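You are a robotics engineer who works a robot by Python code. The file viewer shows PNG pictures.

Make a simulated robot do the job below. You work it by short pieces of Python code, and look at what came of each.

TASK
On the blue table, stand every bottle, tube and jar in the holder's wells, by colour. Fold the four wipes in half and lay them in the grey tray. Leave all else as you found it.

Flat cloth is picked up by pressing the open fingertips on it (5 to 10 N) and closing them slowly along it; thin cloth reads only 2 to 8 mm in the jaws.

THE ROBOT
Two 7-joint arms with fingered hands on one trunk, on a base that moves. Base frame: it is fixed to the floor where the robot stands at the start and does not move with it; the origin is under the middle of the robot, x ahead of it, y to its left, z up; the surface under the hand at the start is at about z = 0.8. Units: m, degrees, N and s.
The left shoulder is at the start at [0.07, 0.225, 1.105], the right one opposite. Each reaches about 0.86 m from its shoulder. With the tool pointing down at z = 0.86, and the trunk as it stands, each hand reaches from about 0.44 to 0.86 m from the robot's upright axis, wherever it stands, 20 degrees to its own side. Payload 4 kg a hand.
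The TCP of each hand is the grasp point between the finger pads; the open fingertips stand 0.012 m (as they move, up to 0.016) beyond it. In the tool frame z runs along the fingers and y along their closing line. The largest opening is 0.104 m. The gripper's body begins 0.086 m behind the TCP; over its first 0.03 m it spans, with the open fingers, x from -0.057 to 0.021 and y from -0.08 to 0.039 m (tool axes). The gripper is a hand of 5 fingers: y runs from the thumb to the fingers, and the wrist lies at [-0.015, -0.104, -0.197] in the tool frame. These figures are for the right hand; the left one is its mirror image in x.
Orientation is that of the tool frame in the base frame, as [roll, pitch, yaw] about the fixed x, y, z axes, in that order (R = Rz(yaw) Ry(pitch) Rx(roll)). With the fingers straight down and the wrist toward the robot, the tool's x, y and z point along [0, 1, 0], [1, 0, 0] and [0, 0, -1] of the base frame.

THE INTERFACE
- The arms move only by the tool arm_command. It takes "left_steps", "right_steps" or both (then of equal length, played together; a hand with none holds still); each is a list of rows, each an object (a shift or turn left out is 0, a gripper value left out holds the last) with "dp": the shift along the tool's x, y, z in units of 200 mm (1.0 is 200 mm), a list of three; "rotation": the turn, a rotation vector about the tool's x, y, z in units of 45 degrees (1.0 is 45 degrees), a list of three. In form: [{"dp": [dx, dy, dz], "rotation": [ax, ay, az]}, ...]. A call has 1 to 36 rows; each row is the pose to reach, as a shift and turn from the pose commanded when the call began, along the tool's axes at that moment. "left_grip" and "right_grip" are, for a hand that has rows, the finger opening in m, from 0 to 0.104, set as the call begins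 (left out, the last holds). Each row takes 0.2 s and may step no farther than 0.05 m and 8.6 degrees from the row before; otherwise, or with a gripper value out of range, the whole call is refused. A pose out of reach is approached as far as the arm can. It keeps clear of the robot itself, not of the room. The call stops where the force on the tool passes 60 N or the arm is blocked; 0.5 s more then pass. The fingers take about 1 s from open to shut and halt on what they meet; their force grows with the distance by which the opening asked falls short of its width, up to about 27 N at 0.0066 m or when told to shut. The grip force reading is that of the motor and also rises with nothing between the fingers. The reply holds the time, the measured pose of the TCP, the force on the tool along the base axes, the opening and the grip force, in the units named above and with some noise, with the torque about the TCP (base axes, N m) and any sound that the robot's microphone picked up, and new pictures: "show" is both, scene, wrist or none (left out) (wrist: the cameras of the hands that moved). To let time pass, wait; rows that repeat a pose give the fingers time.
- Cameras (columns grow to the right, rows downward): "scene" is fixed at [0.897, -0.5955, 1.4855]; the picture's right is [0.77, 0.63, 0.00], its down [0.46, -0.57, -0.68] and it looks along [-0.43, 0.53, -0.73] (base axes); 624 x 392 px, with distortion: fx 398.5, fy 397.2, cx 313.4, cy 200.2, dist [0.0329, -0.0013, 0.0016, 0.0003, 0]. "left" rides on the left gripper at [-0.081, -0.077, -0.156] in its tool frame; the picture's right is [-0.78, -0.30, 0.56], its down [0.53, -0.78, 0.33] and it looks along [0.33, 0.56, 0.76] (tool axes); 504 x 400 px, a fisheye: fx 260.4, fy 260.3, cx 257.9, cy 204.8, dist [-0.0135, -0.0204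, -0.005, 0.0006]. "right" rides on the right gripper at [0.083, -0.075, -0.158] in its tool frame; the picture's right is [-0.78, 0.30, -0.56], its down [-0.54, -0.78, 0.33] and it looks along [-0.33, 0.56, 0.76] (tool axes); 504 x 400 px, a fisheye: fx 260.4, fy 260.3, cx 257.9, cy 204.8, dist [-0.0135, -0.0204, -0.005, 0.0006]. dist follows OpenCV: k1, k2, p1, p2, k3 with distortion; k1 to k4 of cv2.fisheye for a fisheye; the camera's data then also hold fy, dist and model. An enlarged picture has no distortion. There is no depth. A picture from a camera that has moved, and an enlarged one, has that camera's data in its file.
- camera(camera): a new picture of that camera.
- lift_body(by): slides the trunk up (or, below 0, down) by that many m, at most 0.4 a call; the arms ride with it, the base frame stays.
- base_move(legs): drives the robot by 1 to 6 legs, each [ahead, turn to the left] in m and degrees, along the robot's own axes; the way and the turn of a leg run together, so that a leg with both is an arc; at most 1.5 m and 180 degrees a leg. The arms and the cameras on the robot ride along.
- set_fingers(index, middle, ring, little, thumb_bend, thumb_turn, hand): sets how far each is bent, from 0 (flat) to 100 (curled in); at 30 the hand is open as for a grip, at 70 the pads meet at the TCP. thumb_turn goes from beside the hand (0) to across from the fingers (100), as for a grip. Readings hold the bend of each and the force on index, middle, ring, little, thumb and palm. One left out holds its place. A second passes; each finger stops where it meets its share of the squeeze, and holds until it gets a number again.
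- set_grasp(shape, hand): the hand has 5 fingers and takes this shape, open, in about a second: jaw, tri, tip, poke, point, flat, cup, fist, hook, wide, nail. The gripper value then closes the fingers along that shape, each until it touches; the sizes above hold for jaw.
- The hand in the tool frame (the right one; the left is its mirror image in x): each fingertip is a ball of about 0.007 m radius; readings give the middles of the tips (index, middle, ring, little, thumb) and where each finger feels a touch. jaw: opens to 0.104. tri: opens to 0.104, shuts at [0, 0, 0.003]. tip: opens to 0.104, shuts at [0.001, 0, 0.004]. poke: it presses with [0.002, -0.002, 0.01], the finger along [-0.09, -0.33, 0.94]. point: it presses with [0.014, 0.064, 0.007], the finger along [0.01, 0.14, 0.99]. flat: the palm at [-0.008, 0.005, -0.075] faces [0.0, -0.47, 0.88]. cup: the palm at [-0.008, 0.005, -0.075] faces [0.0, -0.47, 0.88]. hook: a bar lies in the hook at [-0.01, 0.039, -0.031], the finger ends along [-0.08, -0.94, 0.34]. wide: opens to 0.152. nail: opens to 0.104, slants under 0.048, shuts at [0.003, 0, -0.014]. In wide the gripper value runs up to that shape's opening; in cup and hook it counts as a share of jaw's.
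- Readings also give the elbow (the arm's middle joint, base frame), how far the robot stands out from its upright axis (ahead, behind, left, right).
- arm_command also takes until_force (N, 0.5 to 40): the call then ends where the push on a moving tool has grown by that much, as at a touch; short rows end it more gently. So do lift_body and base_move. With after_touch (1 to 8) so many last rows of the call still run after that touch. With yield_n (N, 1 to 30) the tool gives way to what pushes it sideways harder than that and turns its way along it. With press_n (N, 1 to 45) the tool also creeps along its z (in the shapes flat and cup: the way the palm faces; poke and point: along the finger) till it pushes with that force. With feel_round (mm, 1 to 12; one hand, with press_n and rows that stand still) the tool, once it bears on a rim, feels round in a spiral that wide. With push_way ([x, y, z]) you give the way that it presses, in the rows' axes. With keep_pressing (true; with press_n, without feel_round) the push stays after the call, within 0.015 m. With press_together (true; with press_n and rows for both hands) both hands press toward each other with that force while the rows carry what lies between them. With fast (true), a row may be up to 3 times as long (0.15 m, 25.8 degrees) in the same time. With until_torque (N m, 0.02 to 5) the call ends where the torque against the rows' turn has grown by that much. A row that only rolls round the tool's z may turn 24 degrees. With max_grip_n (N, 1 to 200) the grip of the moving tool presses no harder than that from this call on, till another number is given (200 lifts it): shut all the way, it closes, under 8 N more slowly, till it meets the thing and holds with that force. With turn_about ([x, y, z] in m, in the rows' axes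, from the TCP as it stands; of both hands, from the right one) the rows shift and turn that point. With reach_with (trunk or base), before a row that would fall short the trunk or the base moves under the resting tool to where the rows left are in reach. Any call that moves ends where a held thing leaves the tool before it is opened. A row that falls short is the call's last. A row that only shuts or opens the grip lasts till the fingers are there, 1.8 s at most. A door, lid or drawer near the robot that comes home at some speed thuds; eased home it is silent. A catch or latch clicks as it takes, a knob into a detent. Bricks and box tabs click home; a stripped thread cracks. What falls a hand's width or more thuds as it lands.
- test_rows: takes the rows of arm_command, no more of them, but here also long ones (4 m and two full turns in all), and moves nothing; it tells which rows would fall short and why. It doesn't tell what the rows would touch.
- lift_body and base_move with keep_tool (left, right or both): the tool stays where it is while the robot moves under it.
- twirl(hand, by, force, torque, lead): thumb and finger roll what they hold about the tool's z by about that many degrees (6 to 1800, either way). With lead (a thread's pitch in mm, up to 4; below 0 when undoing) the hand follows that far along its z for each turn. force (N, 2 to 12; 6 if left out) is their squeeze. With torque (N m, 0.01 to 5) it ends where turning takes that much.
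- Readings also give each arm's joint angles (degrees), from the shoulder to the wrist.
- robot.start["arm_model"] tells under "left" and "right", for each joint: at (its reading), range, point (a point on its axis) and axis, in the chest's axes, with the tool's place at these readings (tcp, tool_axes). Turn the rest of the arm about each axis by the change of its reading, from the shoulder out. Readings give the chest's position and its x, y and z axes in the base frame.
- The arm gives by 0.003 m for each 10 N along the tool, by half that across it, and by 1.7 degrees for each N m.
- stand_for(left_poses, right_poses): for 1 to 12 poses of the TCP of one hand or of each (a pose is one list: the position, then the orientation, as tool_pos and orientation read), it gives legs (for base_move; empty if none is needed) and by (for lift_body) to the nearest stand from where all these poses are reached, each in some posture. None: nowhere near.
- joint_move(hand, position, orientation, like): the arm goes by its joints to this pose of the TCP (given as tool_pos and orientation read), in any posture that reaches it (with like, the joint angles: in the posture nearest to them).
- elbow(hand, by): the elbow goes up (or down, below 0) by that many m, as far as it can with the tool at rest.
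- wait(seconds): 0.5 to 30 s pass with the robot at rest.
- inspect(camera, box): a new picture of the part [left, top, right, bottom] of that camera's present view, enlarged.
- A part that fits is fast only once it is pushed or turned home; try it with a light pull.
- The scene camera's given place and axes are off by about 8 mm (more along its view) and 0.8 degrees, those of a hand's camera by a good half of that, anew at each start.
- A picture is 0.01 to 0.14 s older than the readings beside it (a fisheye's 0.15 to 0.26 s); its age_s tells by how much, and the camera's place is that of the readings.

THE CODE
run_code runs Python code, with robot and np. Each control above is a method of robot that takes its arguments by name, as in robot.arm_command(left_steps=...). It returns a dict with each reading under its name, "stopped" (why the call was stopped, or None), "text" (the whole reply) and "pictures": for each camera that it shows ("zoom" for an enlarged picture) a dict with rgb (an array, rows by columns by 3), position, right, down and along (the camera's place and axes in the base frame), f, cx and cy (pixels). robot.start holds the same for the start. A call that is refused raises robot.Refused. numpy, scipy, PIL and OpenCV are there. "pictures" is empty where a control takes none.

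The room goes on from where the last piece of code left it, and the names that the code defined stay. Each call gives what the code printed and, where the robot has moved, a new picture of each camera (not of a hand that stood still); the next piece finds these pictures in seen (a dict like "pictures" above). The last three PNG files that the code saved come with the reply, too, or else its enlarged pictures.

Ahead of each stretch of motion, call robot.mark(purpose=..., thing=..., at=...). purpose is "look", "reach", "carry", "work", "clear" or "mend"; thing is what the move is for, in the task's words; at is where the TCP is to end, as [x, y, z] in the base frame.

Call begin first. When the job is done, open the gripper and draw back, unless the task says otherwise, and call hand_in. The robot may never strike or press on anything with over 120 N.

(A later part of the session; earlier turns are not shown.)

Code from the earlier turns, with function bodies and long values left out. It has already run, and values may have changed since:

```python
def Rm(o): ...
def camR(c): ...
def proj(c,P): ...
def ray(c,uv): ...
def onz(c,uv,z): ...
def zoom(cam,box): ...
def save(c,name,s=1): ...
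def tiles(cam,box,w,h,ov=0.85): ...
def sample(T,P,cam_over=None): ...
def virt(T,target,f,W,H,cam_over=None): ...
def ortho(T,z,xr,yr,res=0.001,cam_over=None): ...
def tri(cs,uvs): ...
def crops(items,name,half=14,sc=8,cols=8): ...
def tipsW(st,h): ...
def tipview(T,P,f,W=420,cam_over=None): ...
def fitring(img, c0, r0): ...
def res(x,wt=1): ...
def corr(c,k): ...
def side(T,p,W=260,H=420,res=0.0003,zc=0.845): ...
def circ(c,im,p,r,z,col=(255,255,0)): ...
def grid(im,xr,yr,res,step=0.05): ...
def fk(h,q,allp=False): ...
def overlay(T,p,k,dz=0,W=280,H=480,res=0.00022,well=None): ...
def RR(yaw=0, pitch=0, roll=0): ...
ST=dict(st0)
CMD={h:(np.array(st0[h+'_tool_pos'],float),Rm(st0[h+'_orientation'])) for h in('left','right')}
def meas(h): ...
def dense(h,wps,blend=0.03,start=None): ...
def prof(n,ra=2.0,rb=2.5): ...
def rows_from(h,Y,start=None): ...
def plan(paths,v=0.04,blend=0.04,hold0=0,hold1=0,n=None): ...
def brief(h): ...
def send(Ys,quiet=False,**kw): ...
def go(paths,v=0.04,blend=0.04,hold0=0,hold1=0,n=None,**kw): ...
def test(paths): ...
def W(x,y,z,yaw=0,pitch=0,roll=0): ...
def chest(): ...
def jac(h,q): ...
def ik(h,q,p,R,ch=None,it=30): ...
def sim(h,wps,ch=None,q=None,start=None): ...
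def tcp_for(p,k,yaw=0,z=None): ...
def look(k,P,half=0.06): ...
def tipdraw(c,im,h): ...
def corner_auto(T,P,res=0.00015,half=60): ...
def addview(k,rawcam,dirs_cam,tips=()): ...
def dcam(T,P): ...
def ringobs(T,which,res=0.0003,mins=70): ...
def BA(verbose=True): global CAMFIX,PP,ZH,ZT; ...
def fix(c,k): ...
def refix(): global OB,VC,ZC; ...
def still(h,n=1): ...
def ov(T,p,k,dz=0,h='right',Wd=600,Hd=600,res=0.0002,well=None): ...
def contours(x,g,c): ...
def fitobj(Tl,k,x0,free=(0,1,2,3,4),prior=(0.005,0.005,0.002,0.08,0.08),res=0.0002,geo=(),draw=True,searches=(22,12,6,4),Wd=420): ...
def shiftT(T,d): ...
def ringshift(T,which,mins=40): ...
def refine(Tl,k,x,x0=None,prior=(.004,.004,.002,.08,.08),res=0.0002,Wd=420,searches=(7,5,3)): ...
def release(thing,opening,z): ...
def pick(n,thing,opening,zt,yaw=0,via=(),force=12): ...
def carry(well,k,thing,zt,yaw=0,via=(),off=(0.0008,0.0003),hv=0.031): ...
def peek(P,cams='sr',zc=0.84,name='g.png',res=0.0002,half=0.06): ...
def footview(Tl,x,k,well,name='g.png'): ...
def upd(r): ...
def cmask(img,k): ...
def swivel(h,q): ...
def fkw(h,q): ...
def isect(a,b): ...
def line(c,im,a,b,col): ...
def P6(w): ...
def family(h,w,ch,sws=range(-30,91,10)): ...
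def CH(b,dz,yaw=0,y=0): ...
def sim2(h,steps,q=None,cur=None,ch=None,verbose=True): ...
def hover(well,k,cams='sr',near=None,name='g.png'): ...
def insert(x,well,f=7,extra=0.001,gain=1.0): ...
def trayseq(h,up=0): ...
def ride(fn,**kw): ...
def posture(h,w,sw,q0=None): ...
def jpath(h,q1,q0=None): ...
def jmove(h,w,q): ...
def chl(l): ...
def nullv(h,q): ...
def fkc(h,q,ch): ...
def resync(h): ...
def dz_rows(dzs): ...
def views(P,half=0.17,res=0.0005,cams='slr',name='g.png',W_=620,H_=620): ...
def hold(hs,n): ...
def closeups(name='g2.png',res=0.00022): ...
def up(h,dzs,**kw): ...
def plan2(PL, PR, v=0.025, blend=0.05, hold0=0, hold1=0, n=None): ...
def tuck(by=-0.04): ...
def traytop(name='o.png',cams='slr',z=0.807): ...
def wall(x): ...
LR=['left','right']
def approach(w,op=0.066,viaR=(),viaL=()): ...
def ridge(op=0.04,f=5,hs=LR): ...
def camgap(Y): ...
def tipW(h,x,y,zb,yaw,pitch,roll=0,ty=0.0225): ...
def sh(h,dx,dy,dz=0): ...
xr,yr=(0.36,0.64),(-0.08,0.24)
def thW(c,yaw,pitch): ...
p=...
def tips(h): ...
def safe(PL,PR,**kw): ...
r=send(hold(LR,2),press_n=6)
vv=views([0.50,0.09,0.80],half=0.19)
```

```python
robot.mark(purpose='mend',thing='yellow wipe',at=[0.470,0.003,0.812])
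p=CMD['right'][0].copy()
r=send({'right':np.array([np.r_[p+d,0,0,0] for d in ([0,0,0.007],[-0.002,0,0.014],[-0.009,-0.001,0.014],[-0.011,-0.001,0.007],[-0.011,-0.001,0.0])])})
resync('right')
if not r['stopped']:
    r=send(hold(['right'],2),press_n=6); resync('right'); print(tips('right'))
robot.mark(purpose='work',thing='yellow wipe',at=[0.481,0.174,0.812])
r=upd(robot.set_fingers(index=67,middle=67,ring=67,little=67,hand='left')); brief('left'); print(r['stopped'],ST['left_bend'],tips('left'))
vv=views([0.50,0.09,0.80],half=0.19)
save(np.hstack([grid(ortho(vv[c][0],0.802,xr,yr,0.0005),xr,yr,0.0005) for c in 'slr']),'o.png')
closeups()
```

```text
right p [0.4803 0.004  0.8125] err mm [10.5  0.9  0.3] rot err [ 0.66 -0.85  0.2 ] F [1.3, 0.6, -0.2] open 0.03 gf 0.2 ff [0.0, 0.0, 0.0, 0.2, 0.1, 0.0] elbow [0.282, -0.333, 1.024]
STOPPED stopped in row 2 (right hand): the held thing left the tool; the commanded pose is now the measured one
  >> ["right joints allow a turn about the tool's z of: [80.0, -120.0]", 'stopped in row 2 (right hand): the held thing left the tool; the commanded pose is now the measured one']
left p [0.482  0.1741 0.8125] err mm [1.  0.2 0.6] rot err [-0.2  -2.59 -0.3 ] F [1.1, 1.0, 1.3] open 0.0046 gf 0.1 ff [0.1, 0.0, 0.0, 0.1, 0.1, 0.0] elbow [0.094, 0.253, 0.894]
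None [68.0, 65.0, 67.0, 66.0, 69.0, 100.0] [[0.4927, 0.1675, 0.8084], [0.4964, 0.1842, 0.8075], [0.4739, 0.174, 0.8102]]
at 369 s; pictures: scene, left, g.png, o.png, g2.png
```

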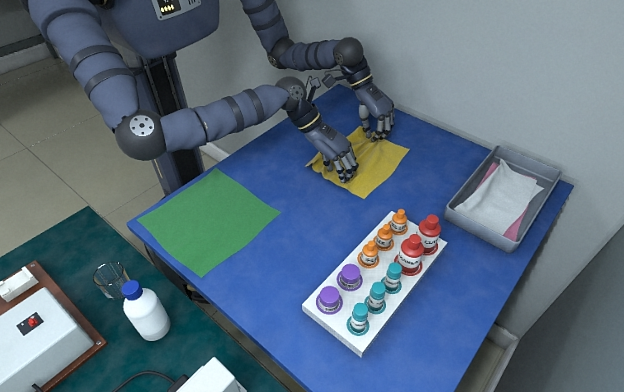

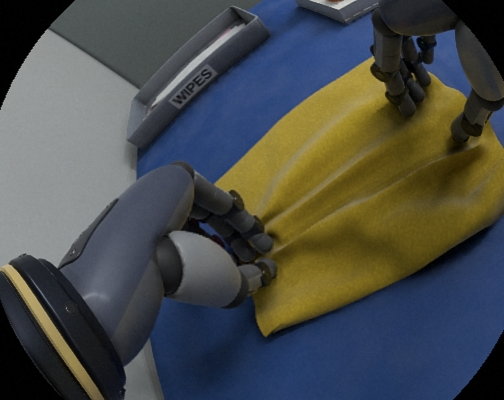

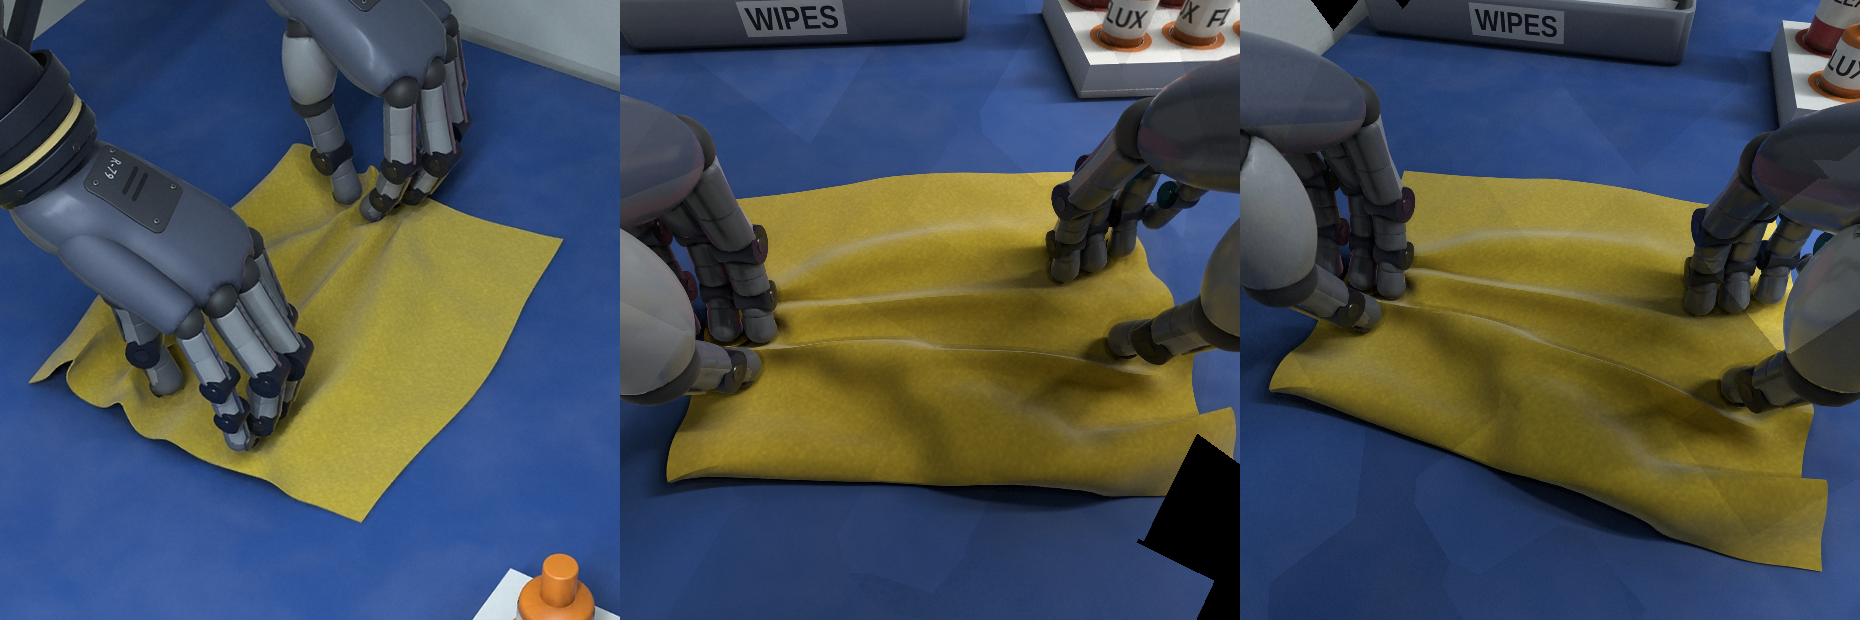

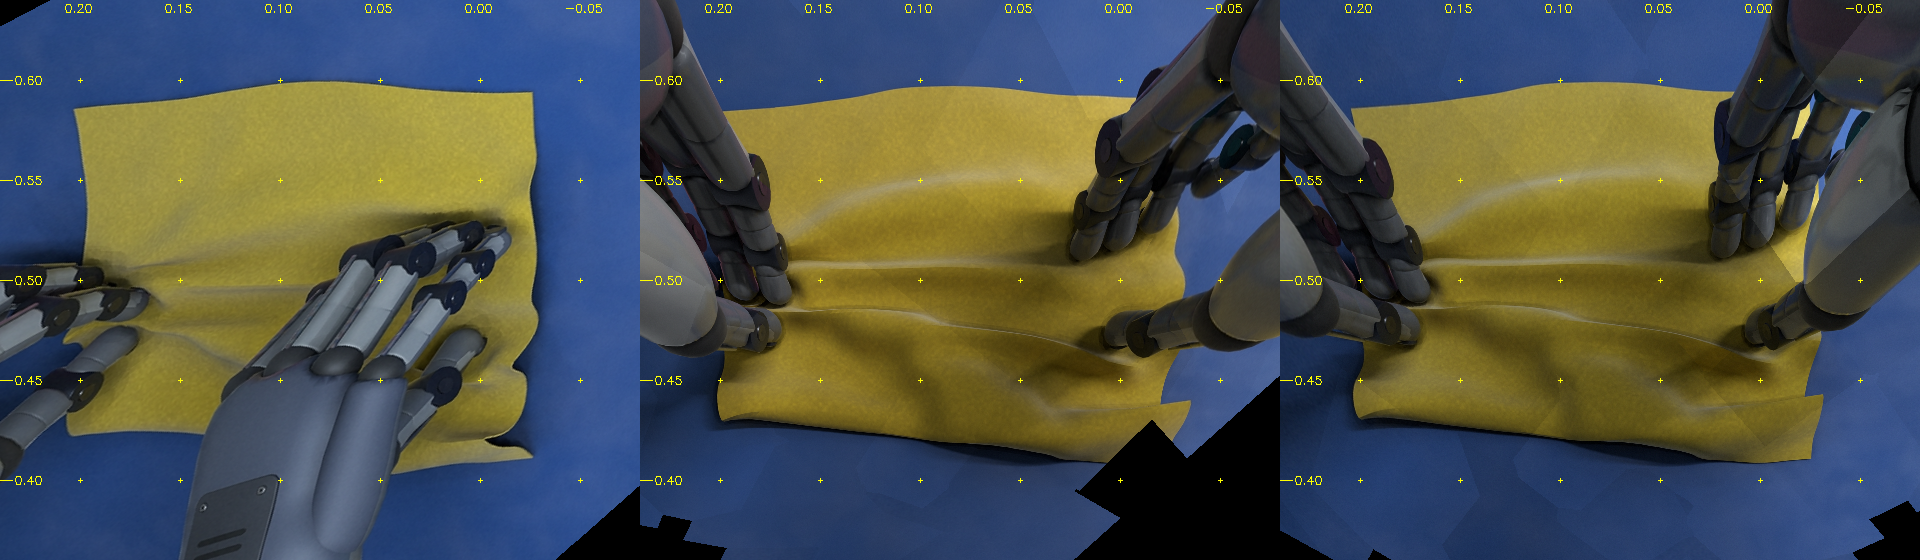

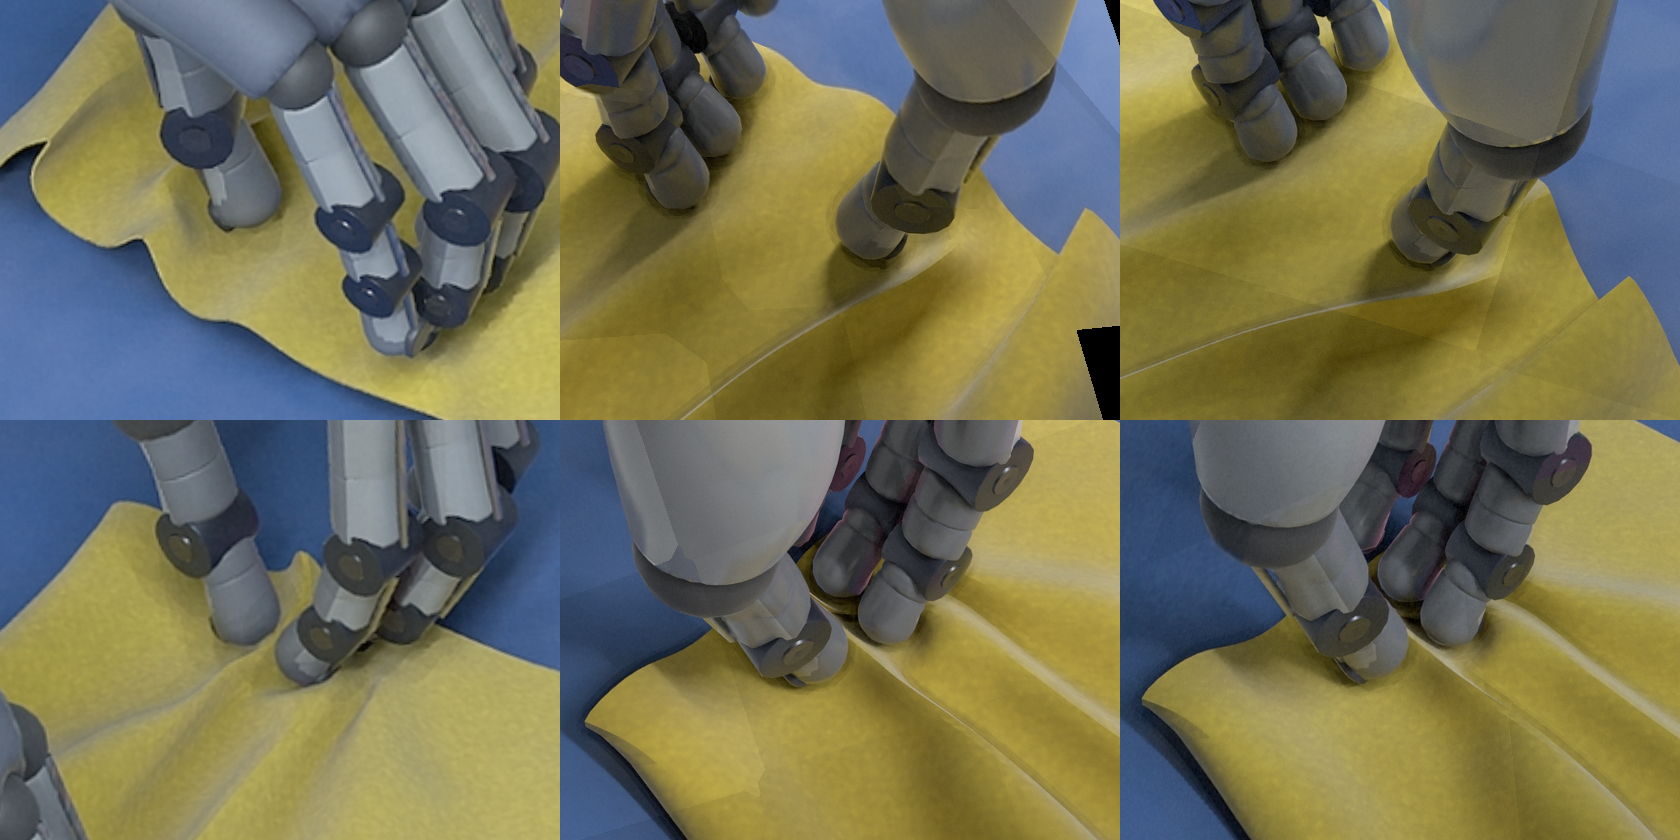

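```python
robot.mark(purpose='mend',thing='yellow wipe',at=[0.469,0.003,0.812])
resync('right'); p=CMD['right'][0].copy()
r=send({'right':np.array([np.r_[p+d,0,0,0] for d in ([0,0,0.007],[-0.002,0,0.014],[-0.009,-0.001,0.014],[-0.0115,-0.001,0.007],[-0.0115,-0.001,0.0])])})
resync('right')
if not r['stopped']:
    r=send(hold(['right'],2),press_n=6); resync('right'); print(tips('right'))
vv=views([0.50,0.09,0.80],half=0.19)
save(np.hstack([grid(ortho(vv[c][0],0.802,xr,yr,0.0005),xr,yr,0.0005) for c in 'slr']),'o.png')
closeups()
```

```text
right p [0.4807 0.0045 0.8194] err mm [11.9  1.4  6.8] rot err [ 0.66 -0.85  0.2 ] F [0.5, 1.3, -0.9] open 0.03 gf 0.1 ff [0.0, 0.0, 0.1, 0.0, 0.0, 0.0] elbow [0.283, -0.333, 1.025]
STOPPED stopped in row 3 (right hand): the held thing left the tool; the commanded pose is now the measured one
  >> ["right joints allow a turn about the tool's z of: [80.0, -130.0]", 'stopped in row 3 (right hand): the held thing left the tool; the commanded pose is now the measured one']
at 370 s; pictures: scene, right, g.png, o.png, g2.png
```

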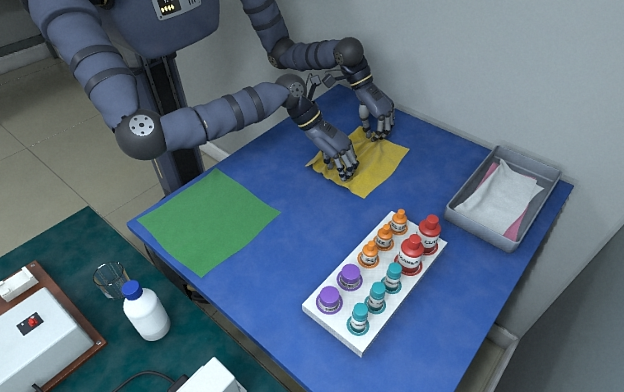

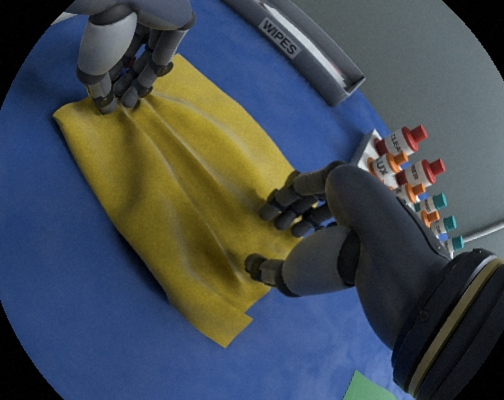

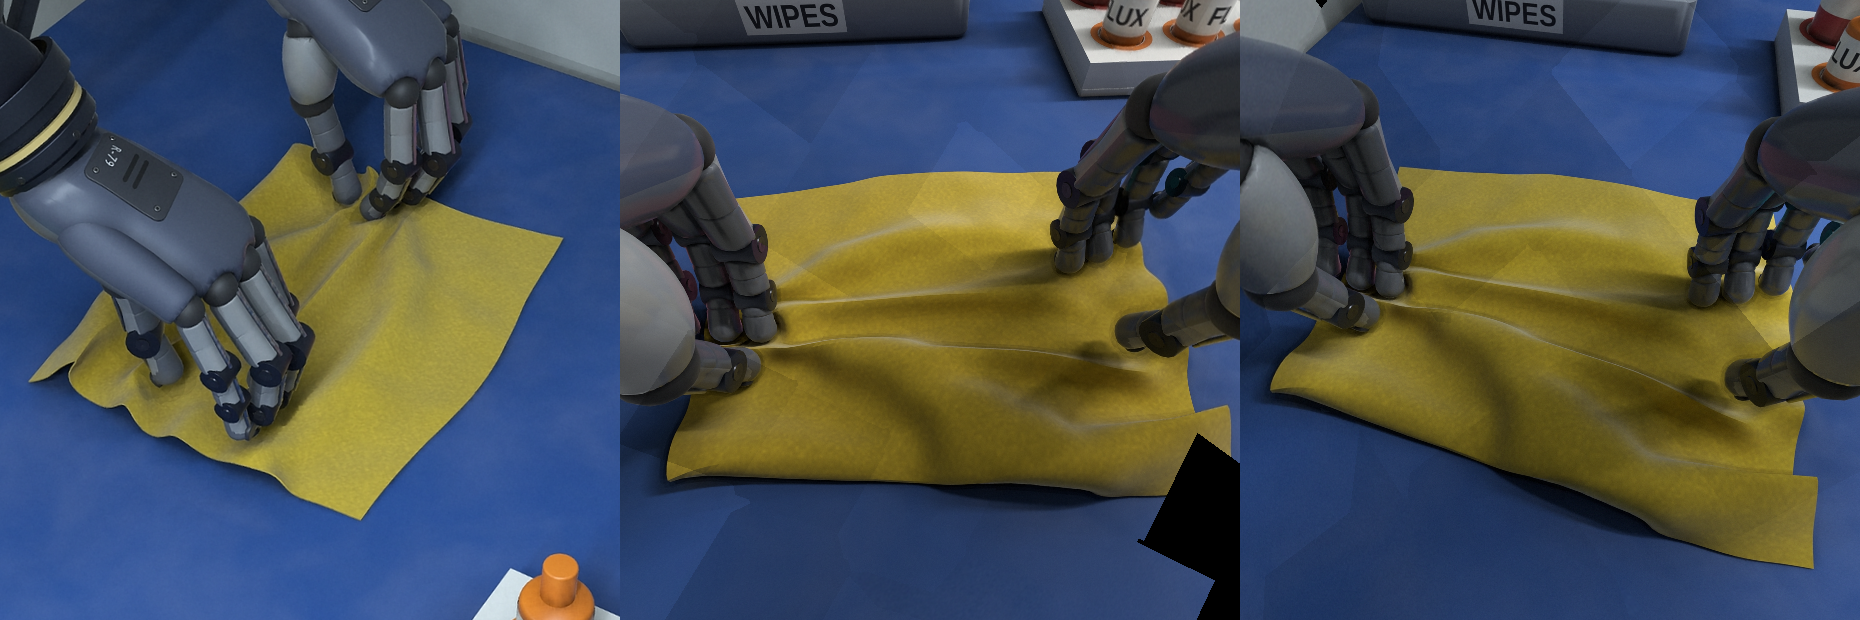

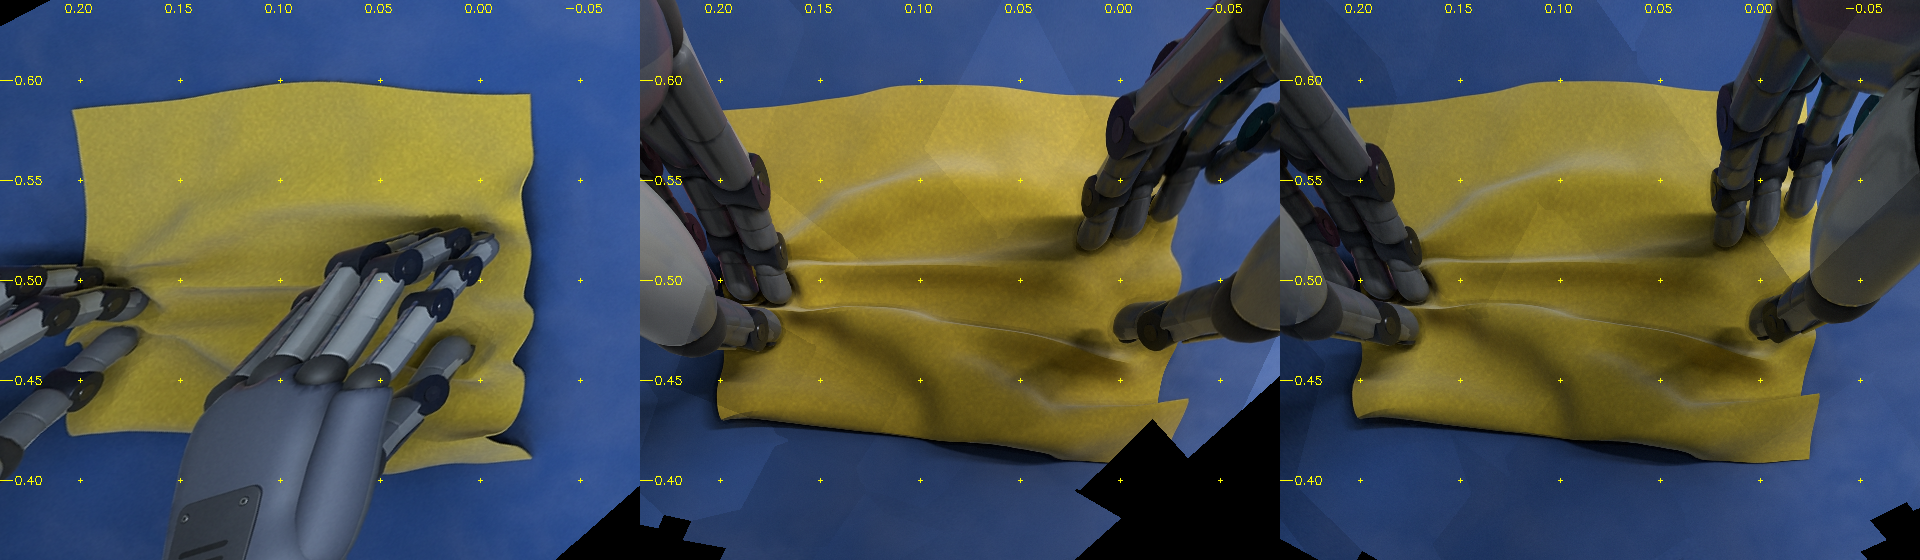

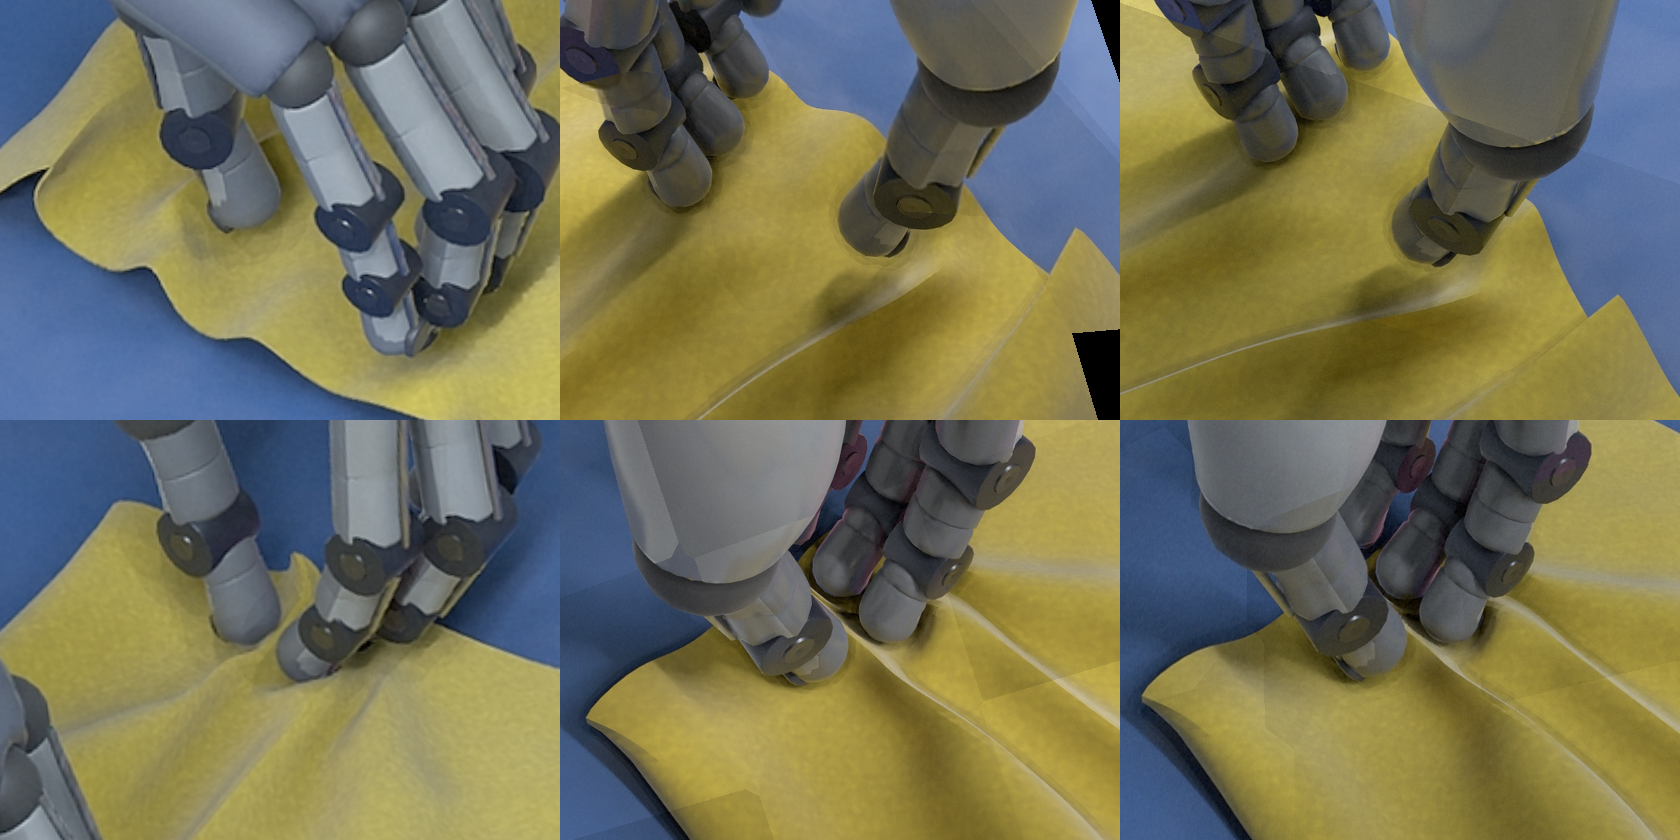

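```python
resync('right'); p=CMD['right'][0].copy()
r=send({'right':np.array([np.r_[x,0.0035,z,0,0,0] for x,z in ((0.477,0.8225),(0.4725,0.8215),(0.4715,0.816),(0.4715,0.8125))])})
resync('right')
if not r['stopped']:
    r=send(hold(['right'],2),press_n=6); resync('right'); print(tips('right'))
closeups()
```

```text
right p [0.4709 0.003  0.8128] err mm [-0.6 -0.5  0.3] rot err [ 0.66 -0.85  0.2 ] F [1.1, -0.5, 0.0] open 0.03 gf 0.1 ff [0.0, 0.0, 0.1, 0.0, 0.0, 0.2] elbow [0.279, -0.336, 1.02]
  >> ["right joints allow a turn about the tool's z of: [90.0, -130.0]"]
right p [0.4713 0.0034 0.8119] err mm [ 0.4  0.4 -0.9] rot err [ 0.74 -1.14  0.2 ] F [1.3, -1.1, 4.6] open 0.029 gf 0.1 ff [0.0, 0.0, 0.1, 0.1, 0.0, 0.0] elbow [0.278, -0.336, 1.019]
  >> ["right joints allow a turn about the tool's z of: [80.0, -130.0]"]
[[0.5031, 0.0191, 0.8082], [0.5089, 0.0036, 0.8083], [0.4645, 0.002, 0.8099]]
at 373 s; pictures: scene, right, g2.png
```

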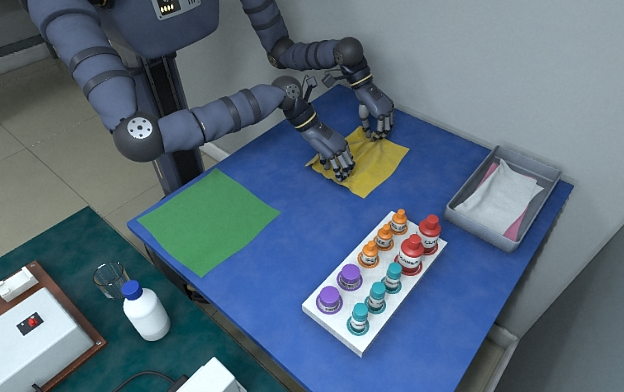

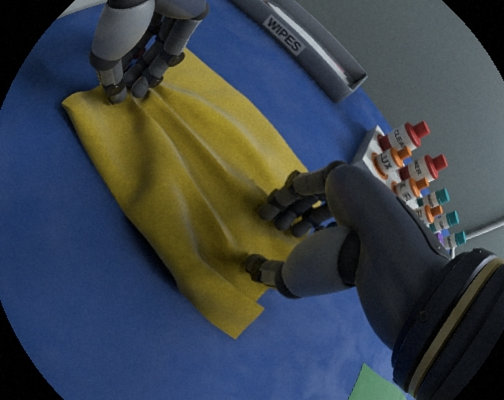

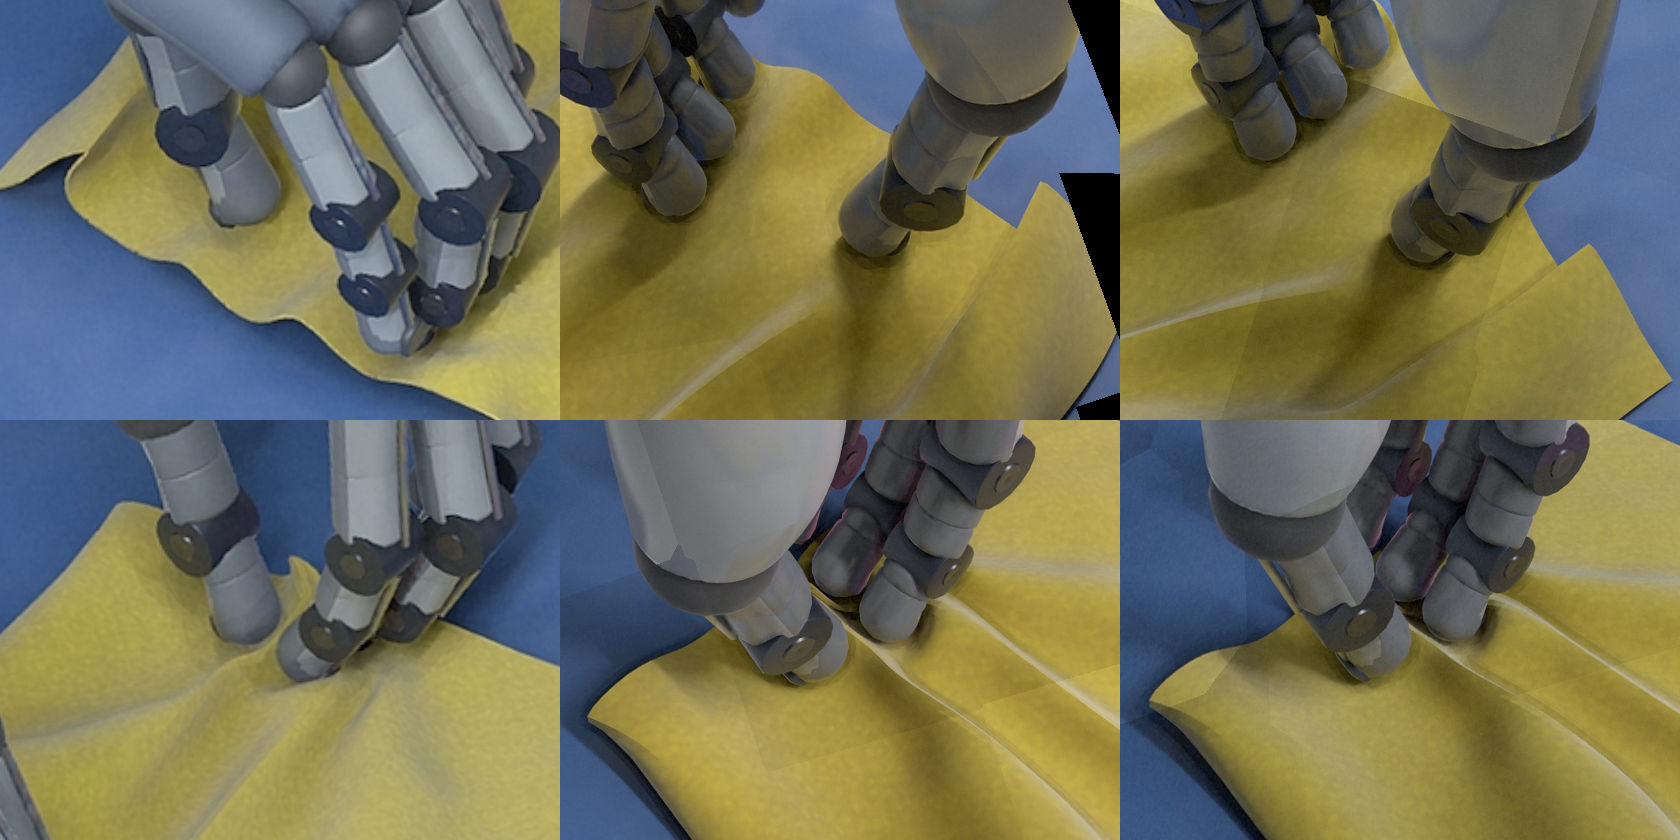

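```python
robot.mark(purpose='work',thing='yellow wipe',at=[0.471,0.003,0.812])
r=upd(robot.set_fingers(index=67,middle=67,ring=67,little=67,hand='right')); brief('right'); print(r['stopped'],ST['right_bend'],tips('right'))
vv=views([0.49,0.09,0.80],half=0.19)
save(np.hstack([grid(ortho(vv[c][0],0.802,xr,yr,0.0005),xr,yr,0.0005) for c in 'slr']),'o.png')
closeups()
```

```text
right p [0.4745 0.0055 0.8155] err mm [3.2 2.1 3.6] rot err [ 1.03 -2.1   0.39] F [6.2, 2.3, 9.1] open 0.005 gf 1.0 ff [0.1, 2.3, 0.0, 0.1, 0.0, 0.0] elbow [0.279, -0.335, 1.02]
None [66.0, 50.0, 67.0, 67.0, 71.0, 100.0] [[0.4829, 0.0135, 0.8107], [0.507, 0.0019, 0.8079], [0.4664, 0.0037, 0.8123]]
at 374 s; pictures: scene, right, g.png, o.png, g2.png
```

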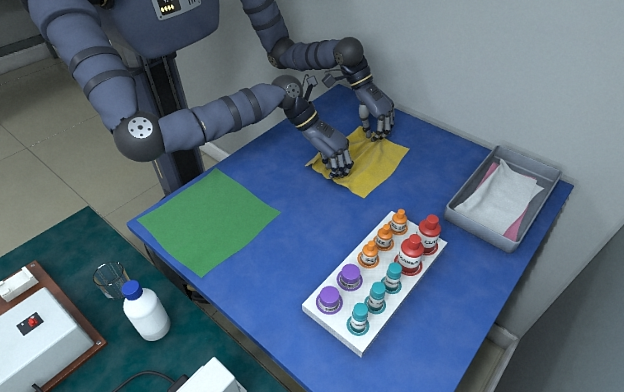

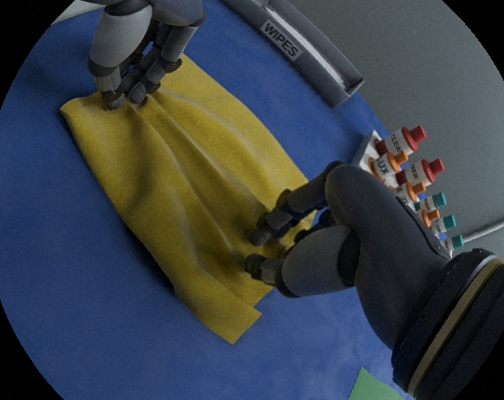

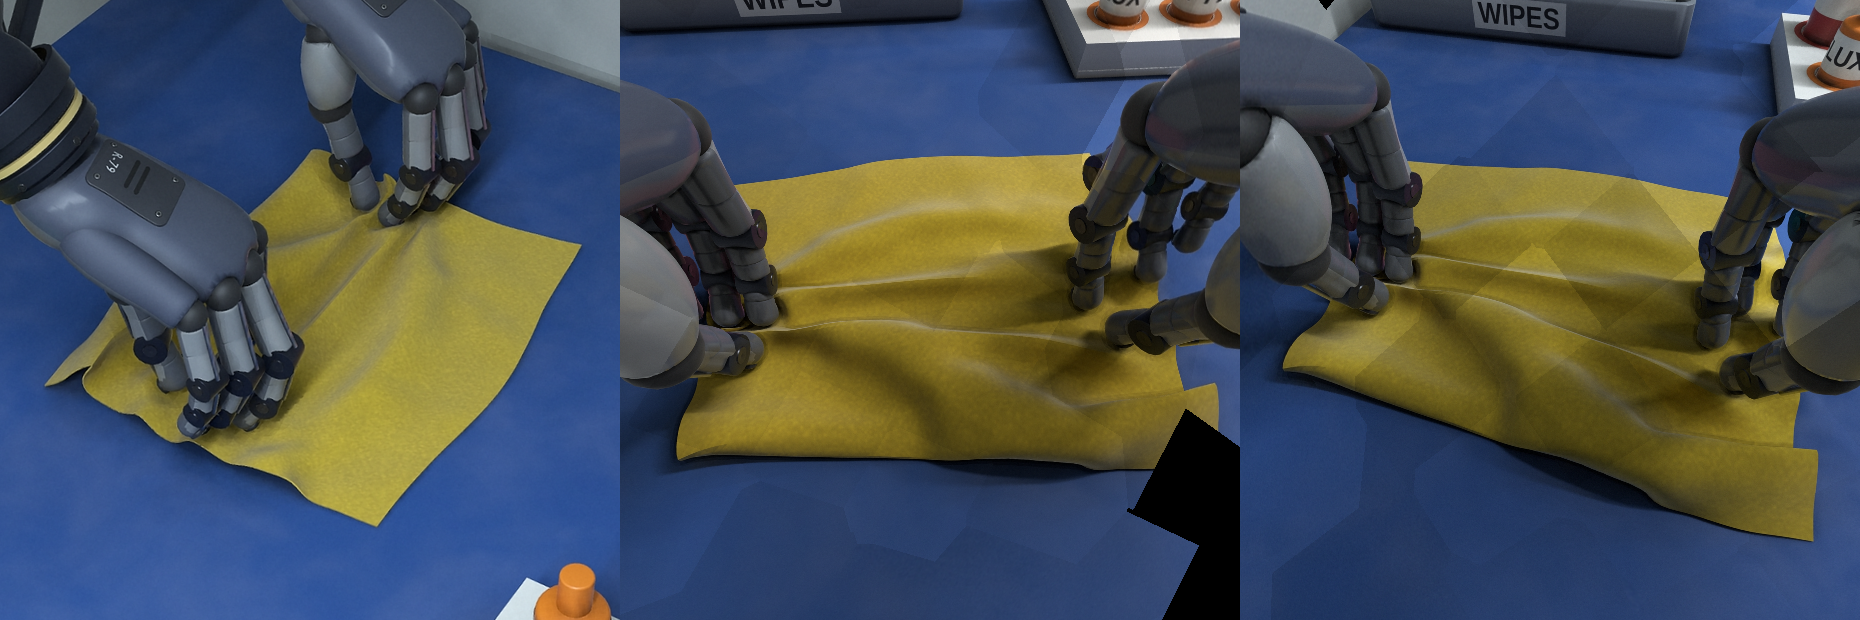

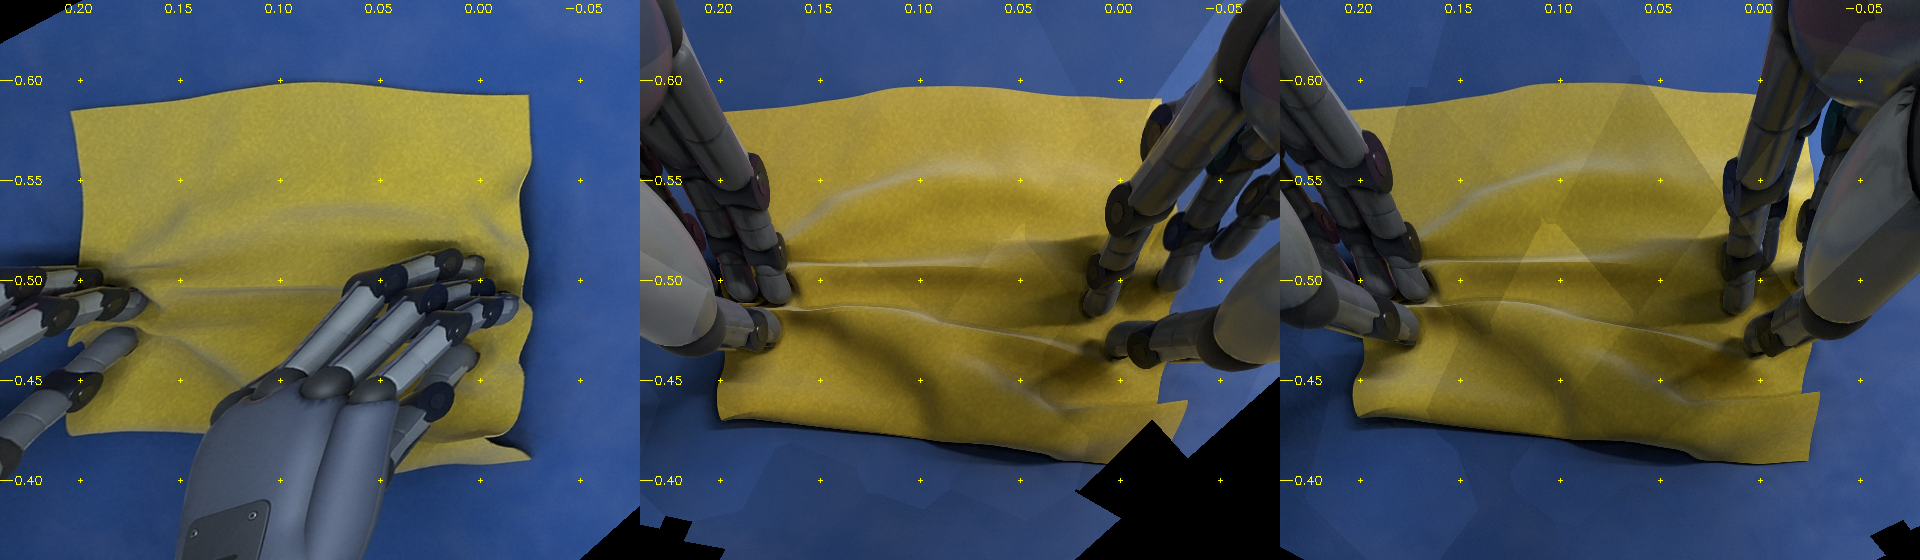

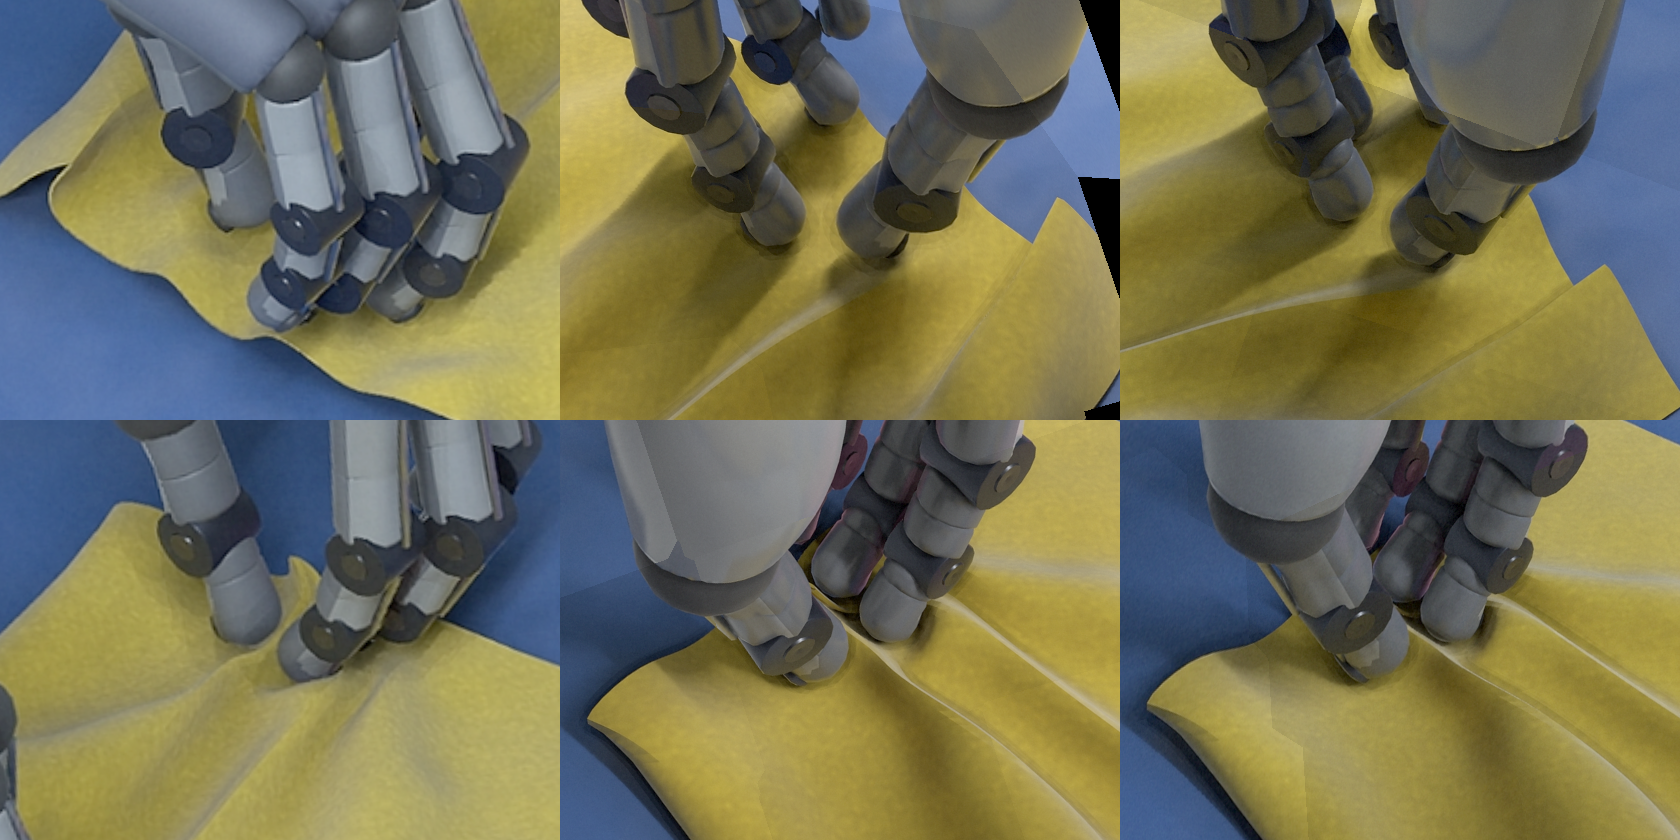

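```python
r=up('right',[0.0015,0.0015])
if r['stopped']: resync('right')
print(ST['right_bend'],tips('right'))
vv=views([0.49,0.09,0.80],half=0.19)
save(np.hstack([grid(ortho(vv[c][0],0.802,xr,yr,0.0005),xr,yr,0.0005) for c in 'slr']),'o.png')
closeups()
```

```text
right p [0.4744 0.0052 0.8156] err mm [3.1 1.8 2.2] rot err [ 1.   -2.    0.39] F [5.8, 2.5, 8.5] open 0.0046 gf 1.1 ff [0.0, 2.1, 0.0, 0.1, 0.0, 0.0] elbow [0.279, -0.336, 1.02]
  >> ["right joints allow a turn about the tool's z of: [90.0, -130.0]"]
[[0.0065, 0.0105, 0.0038], [-0.0127, 0.0301, 0.0079], [-0.0279, 0.0121, 0.0007], [-0.0426, 0.0136, -0.0119], [0.0005, -0.0083, 0.0031]]
[68.0, 51.0, 67.0, 67.0, 71.0, 100.0] [[0.4827, 0.0144, 0.812], [0.5069, 0.0016, 0.808], [0.4663, 0.0034, 0.8124]]
at 375 s; pictures: scene, g.png, o.png, g2.png
```

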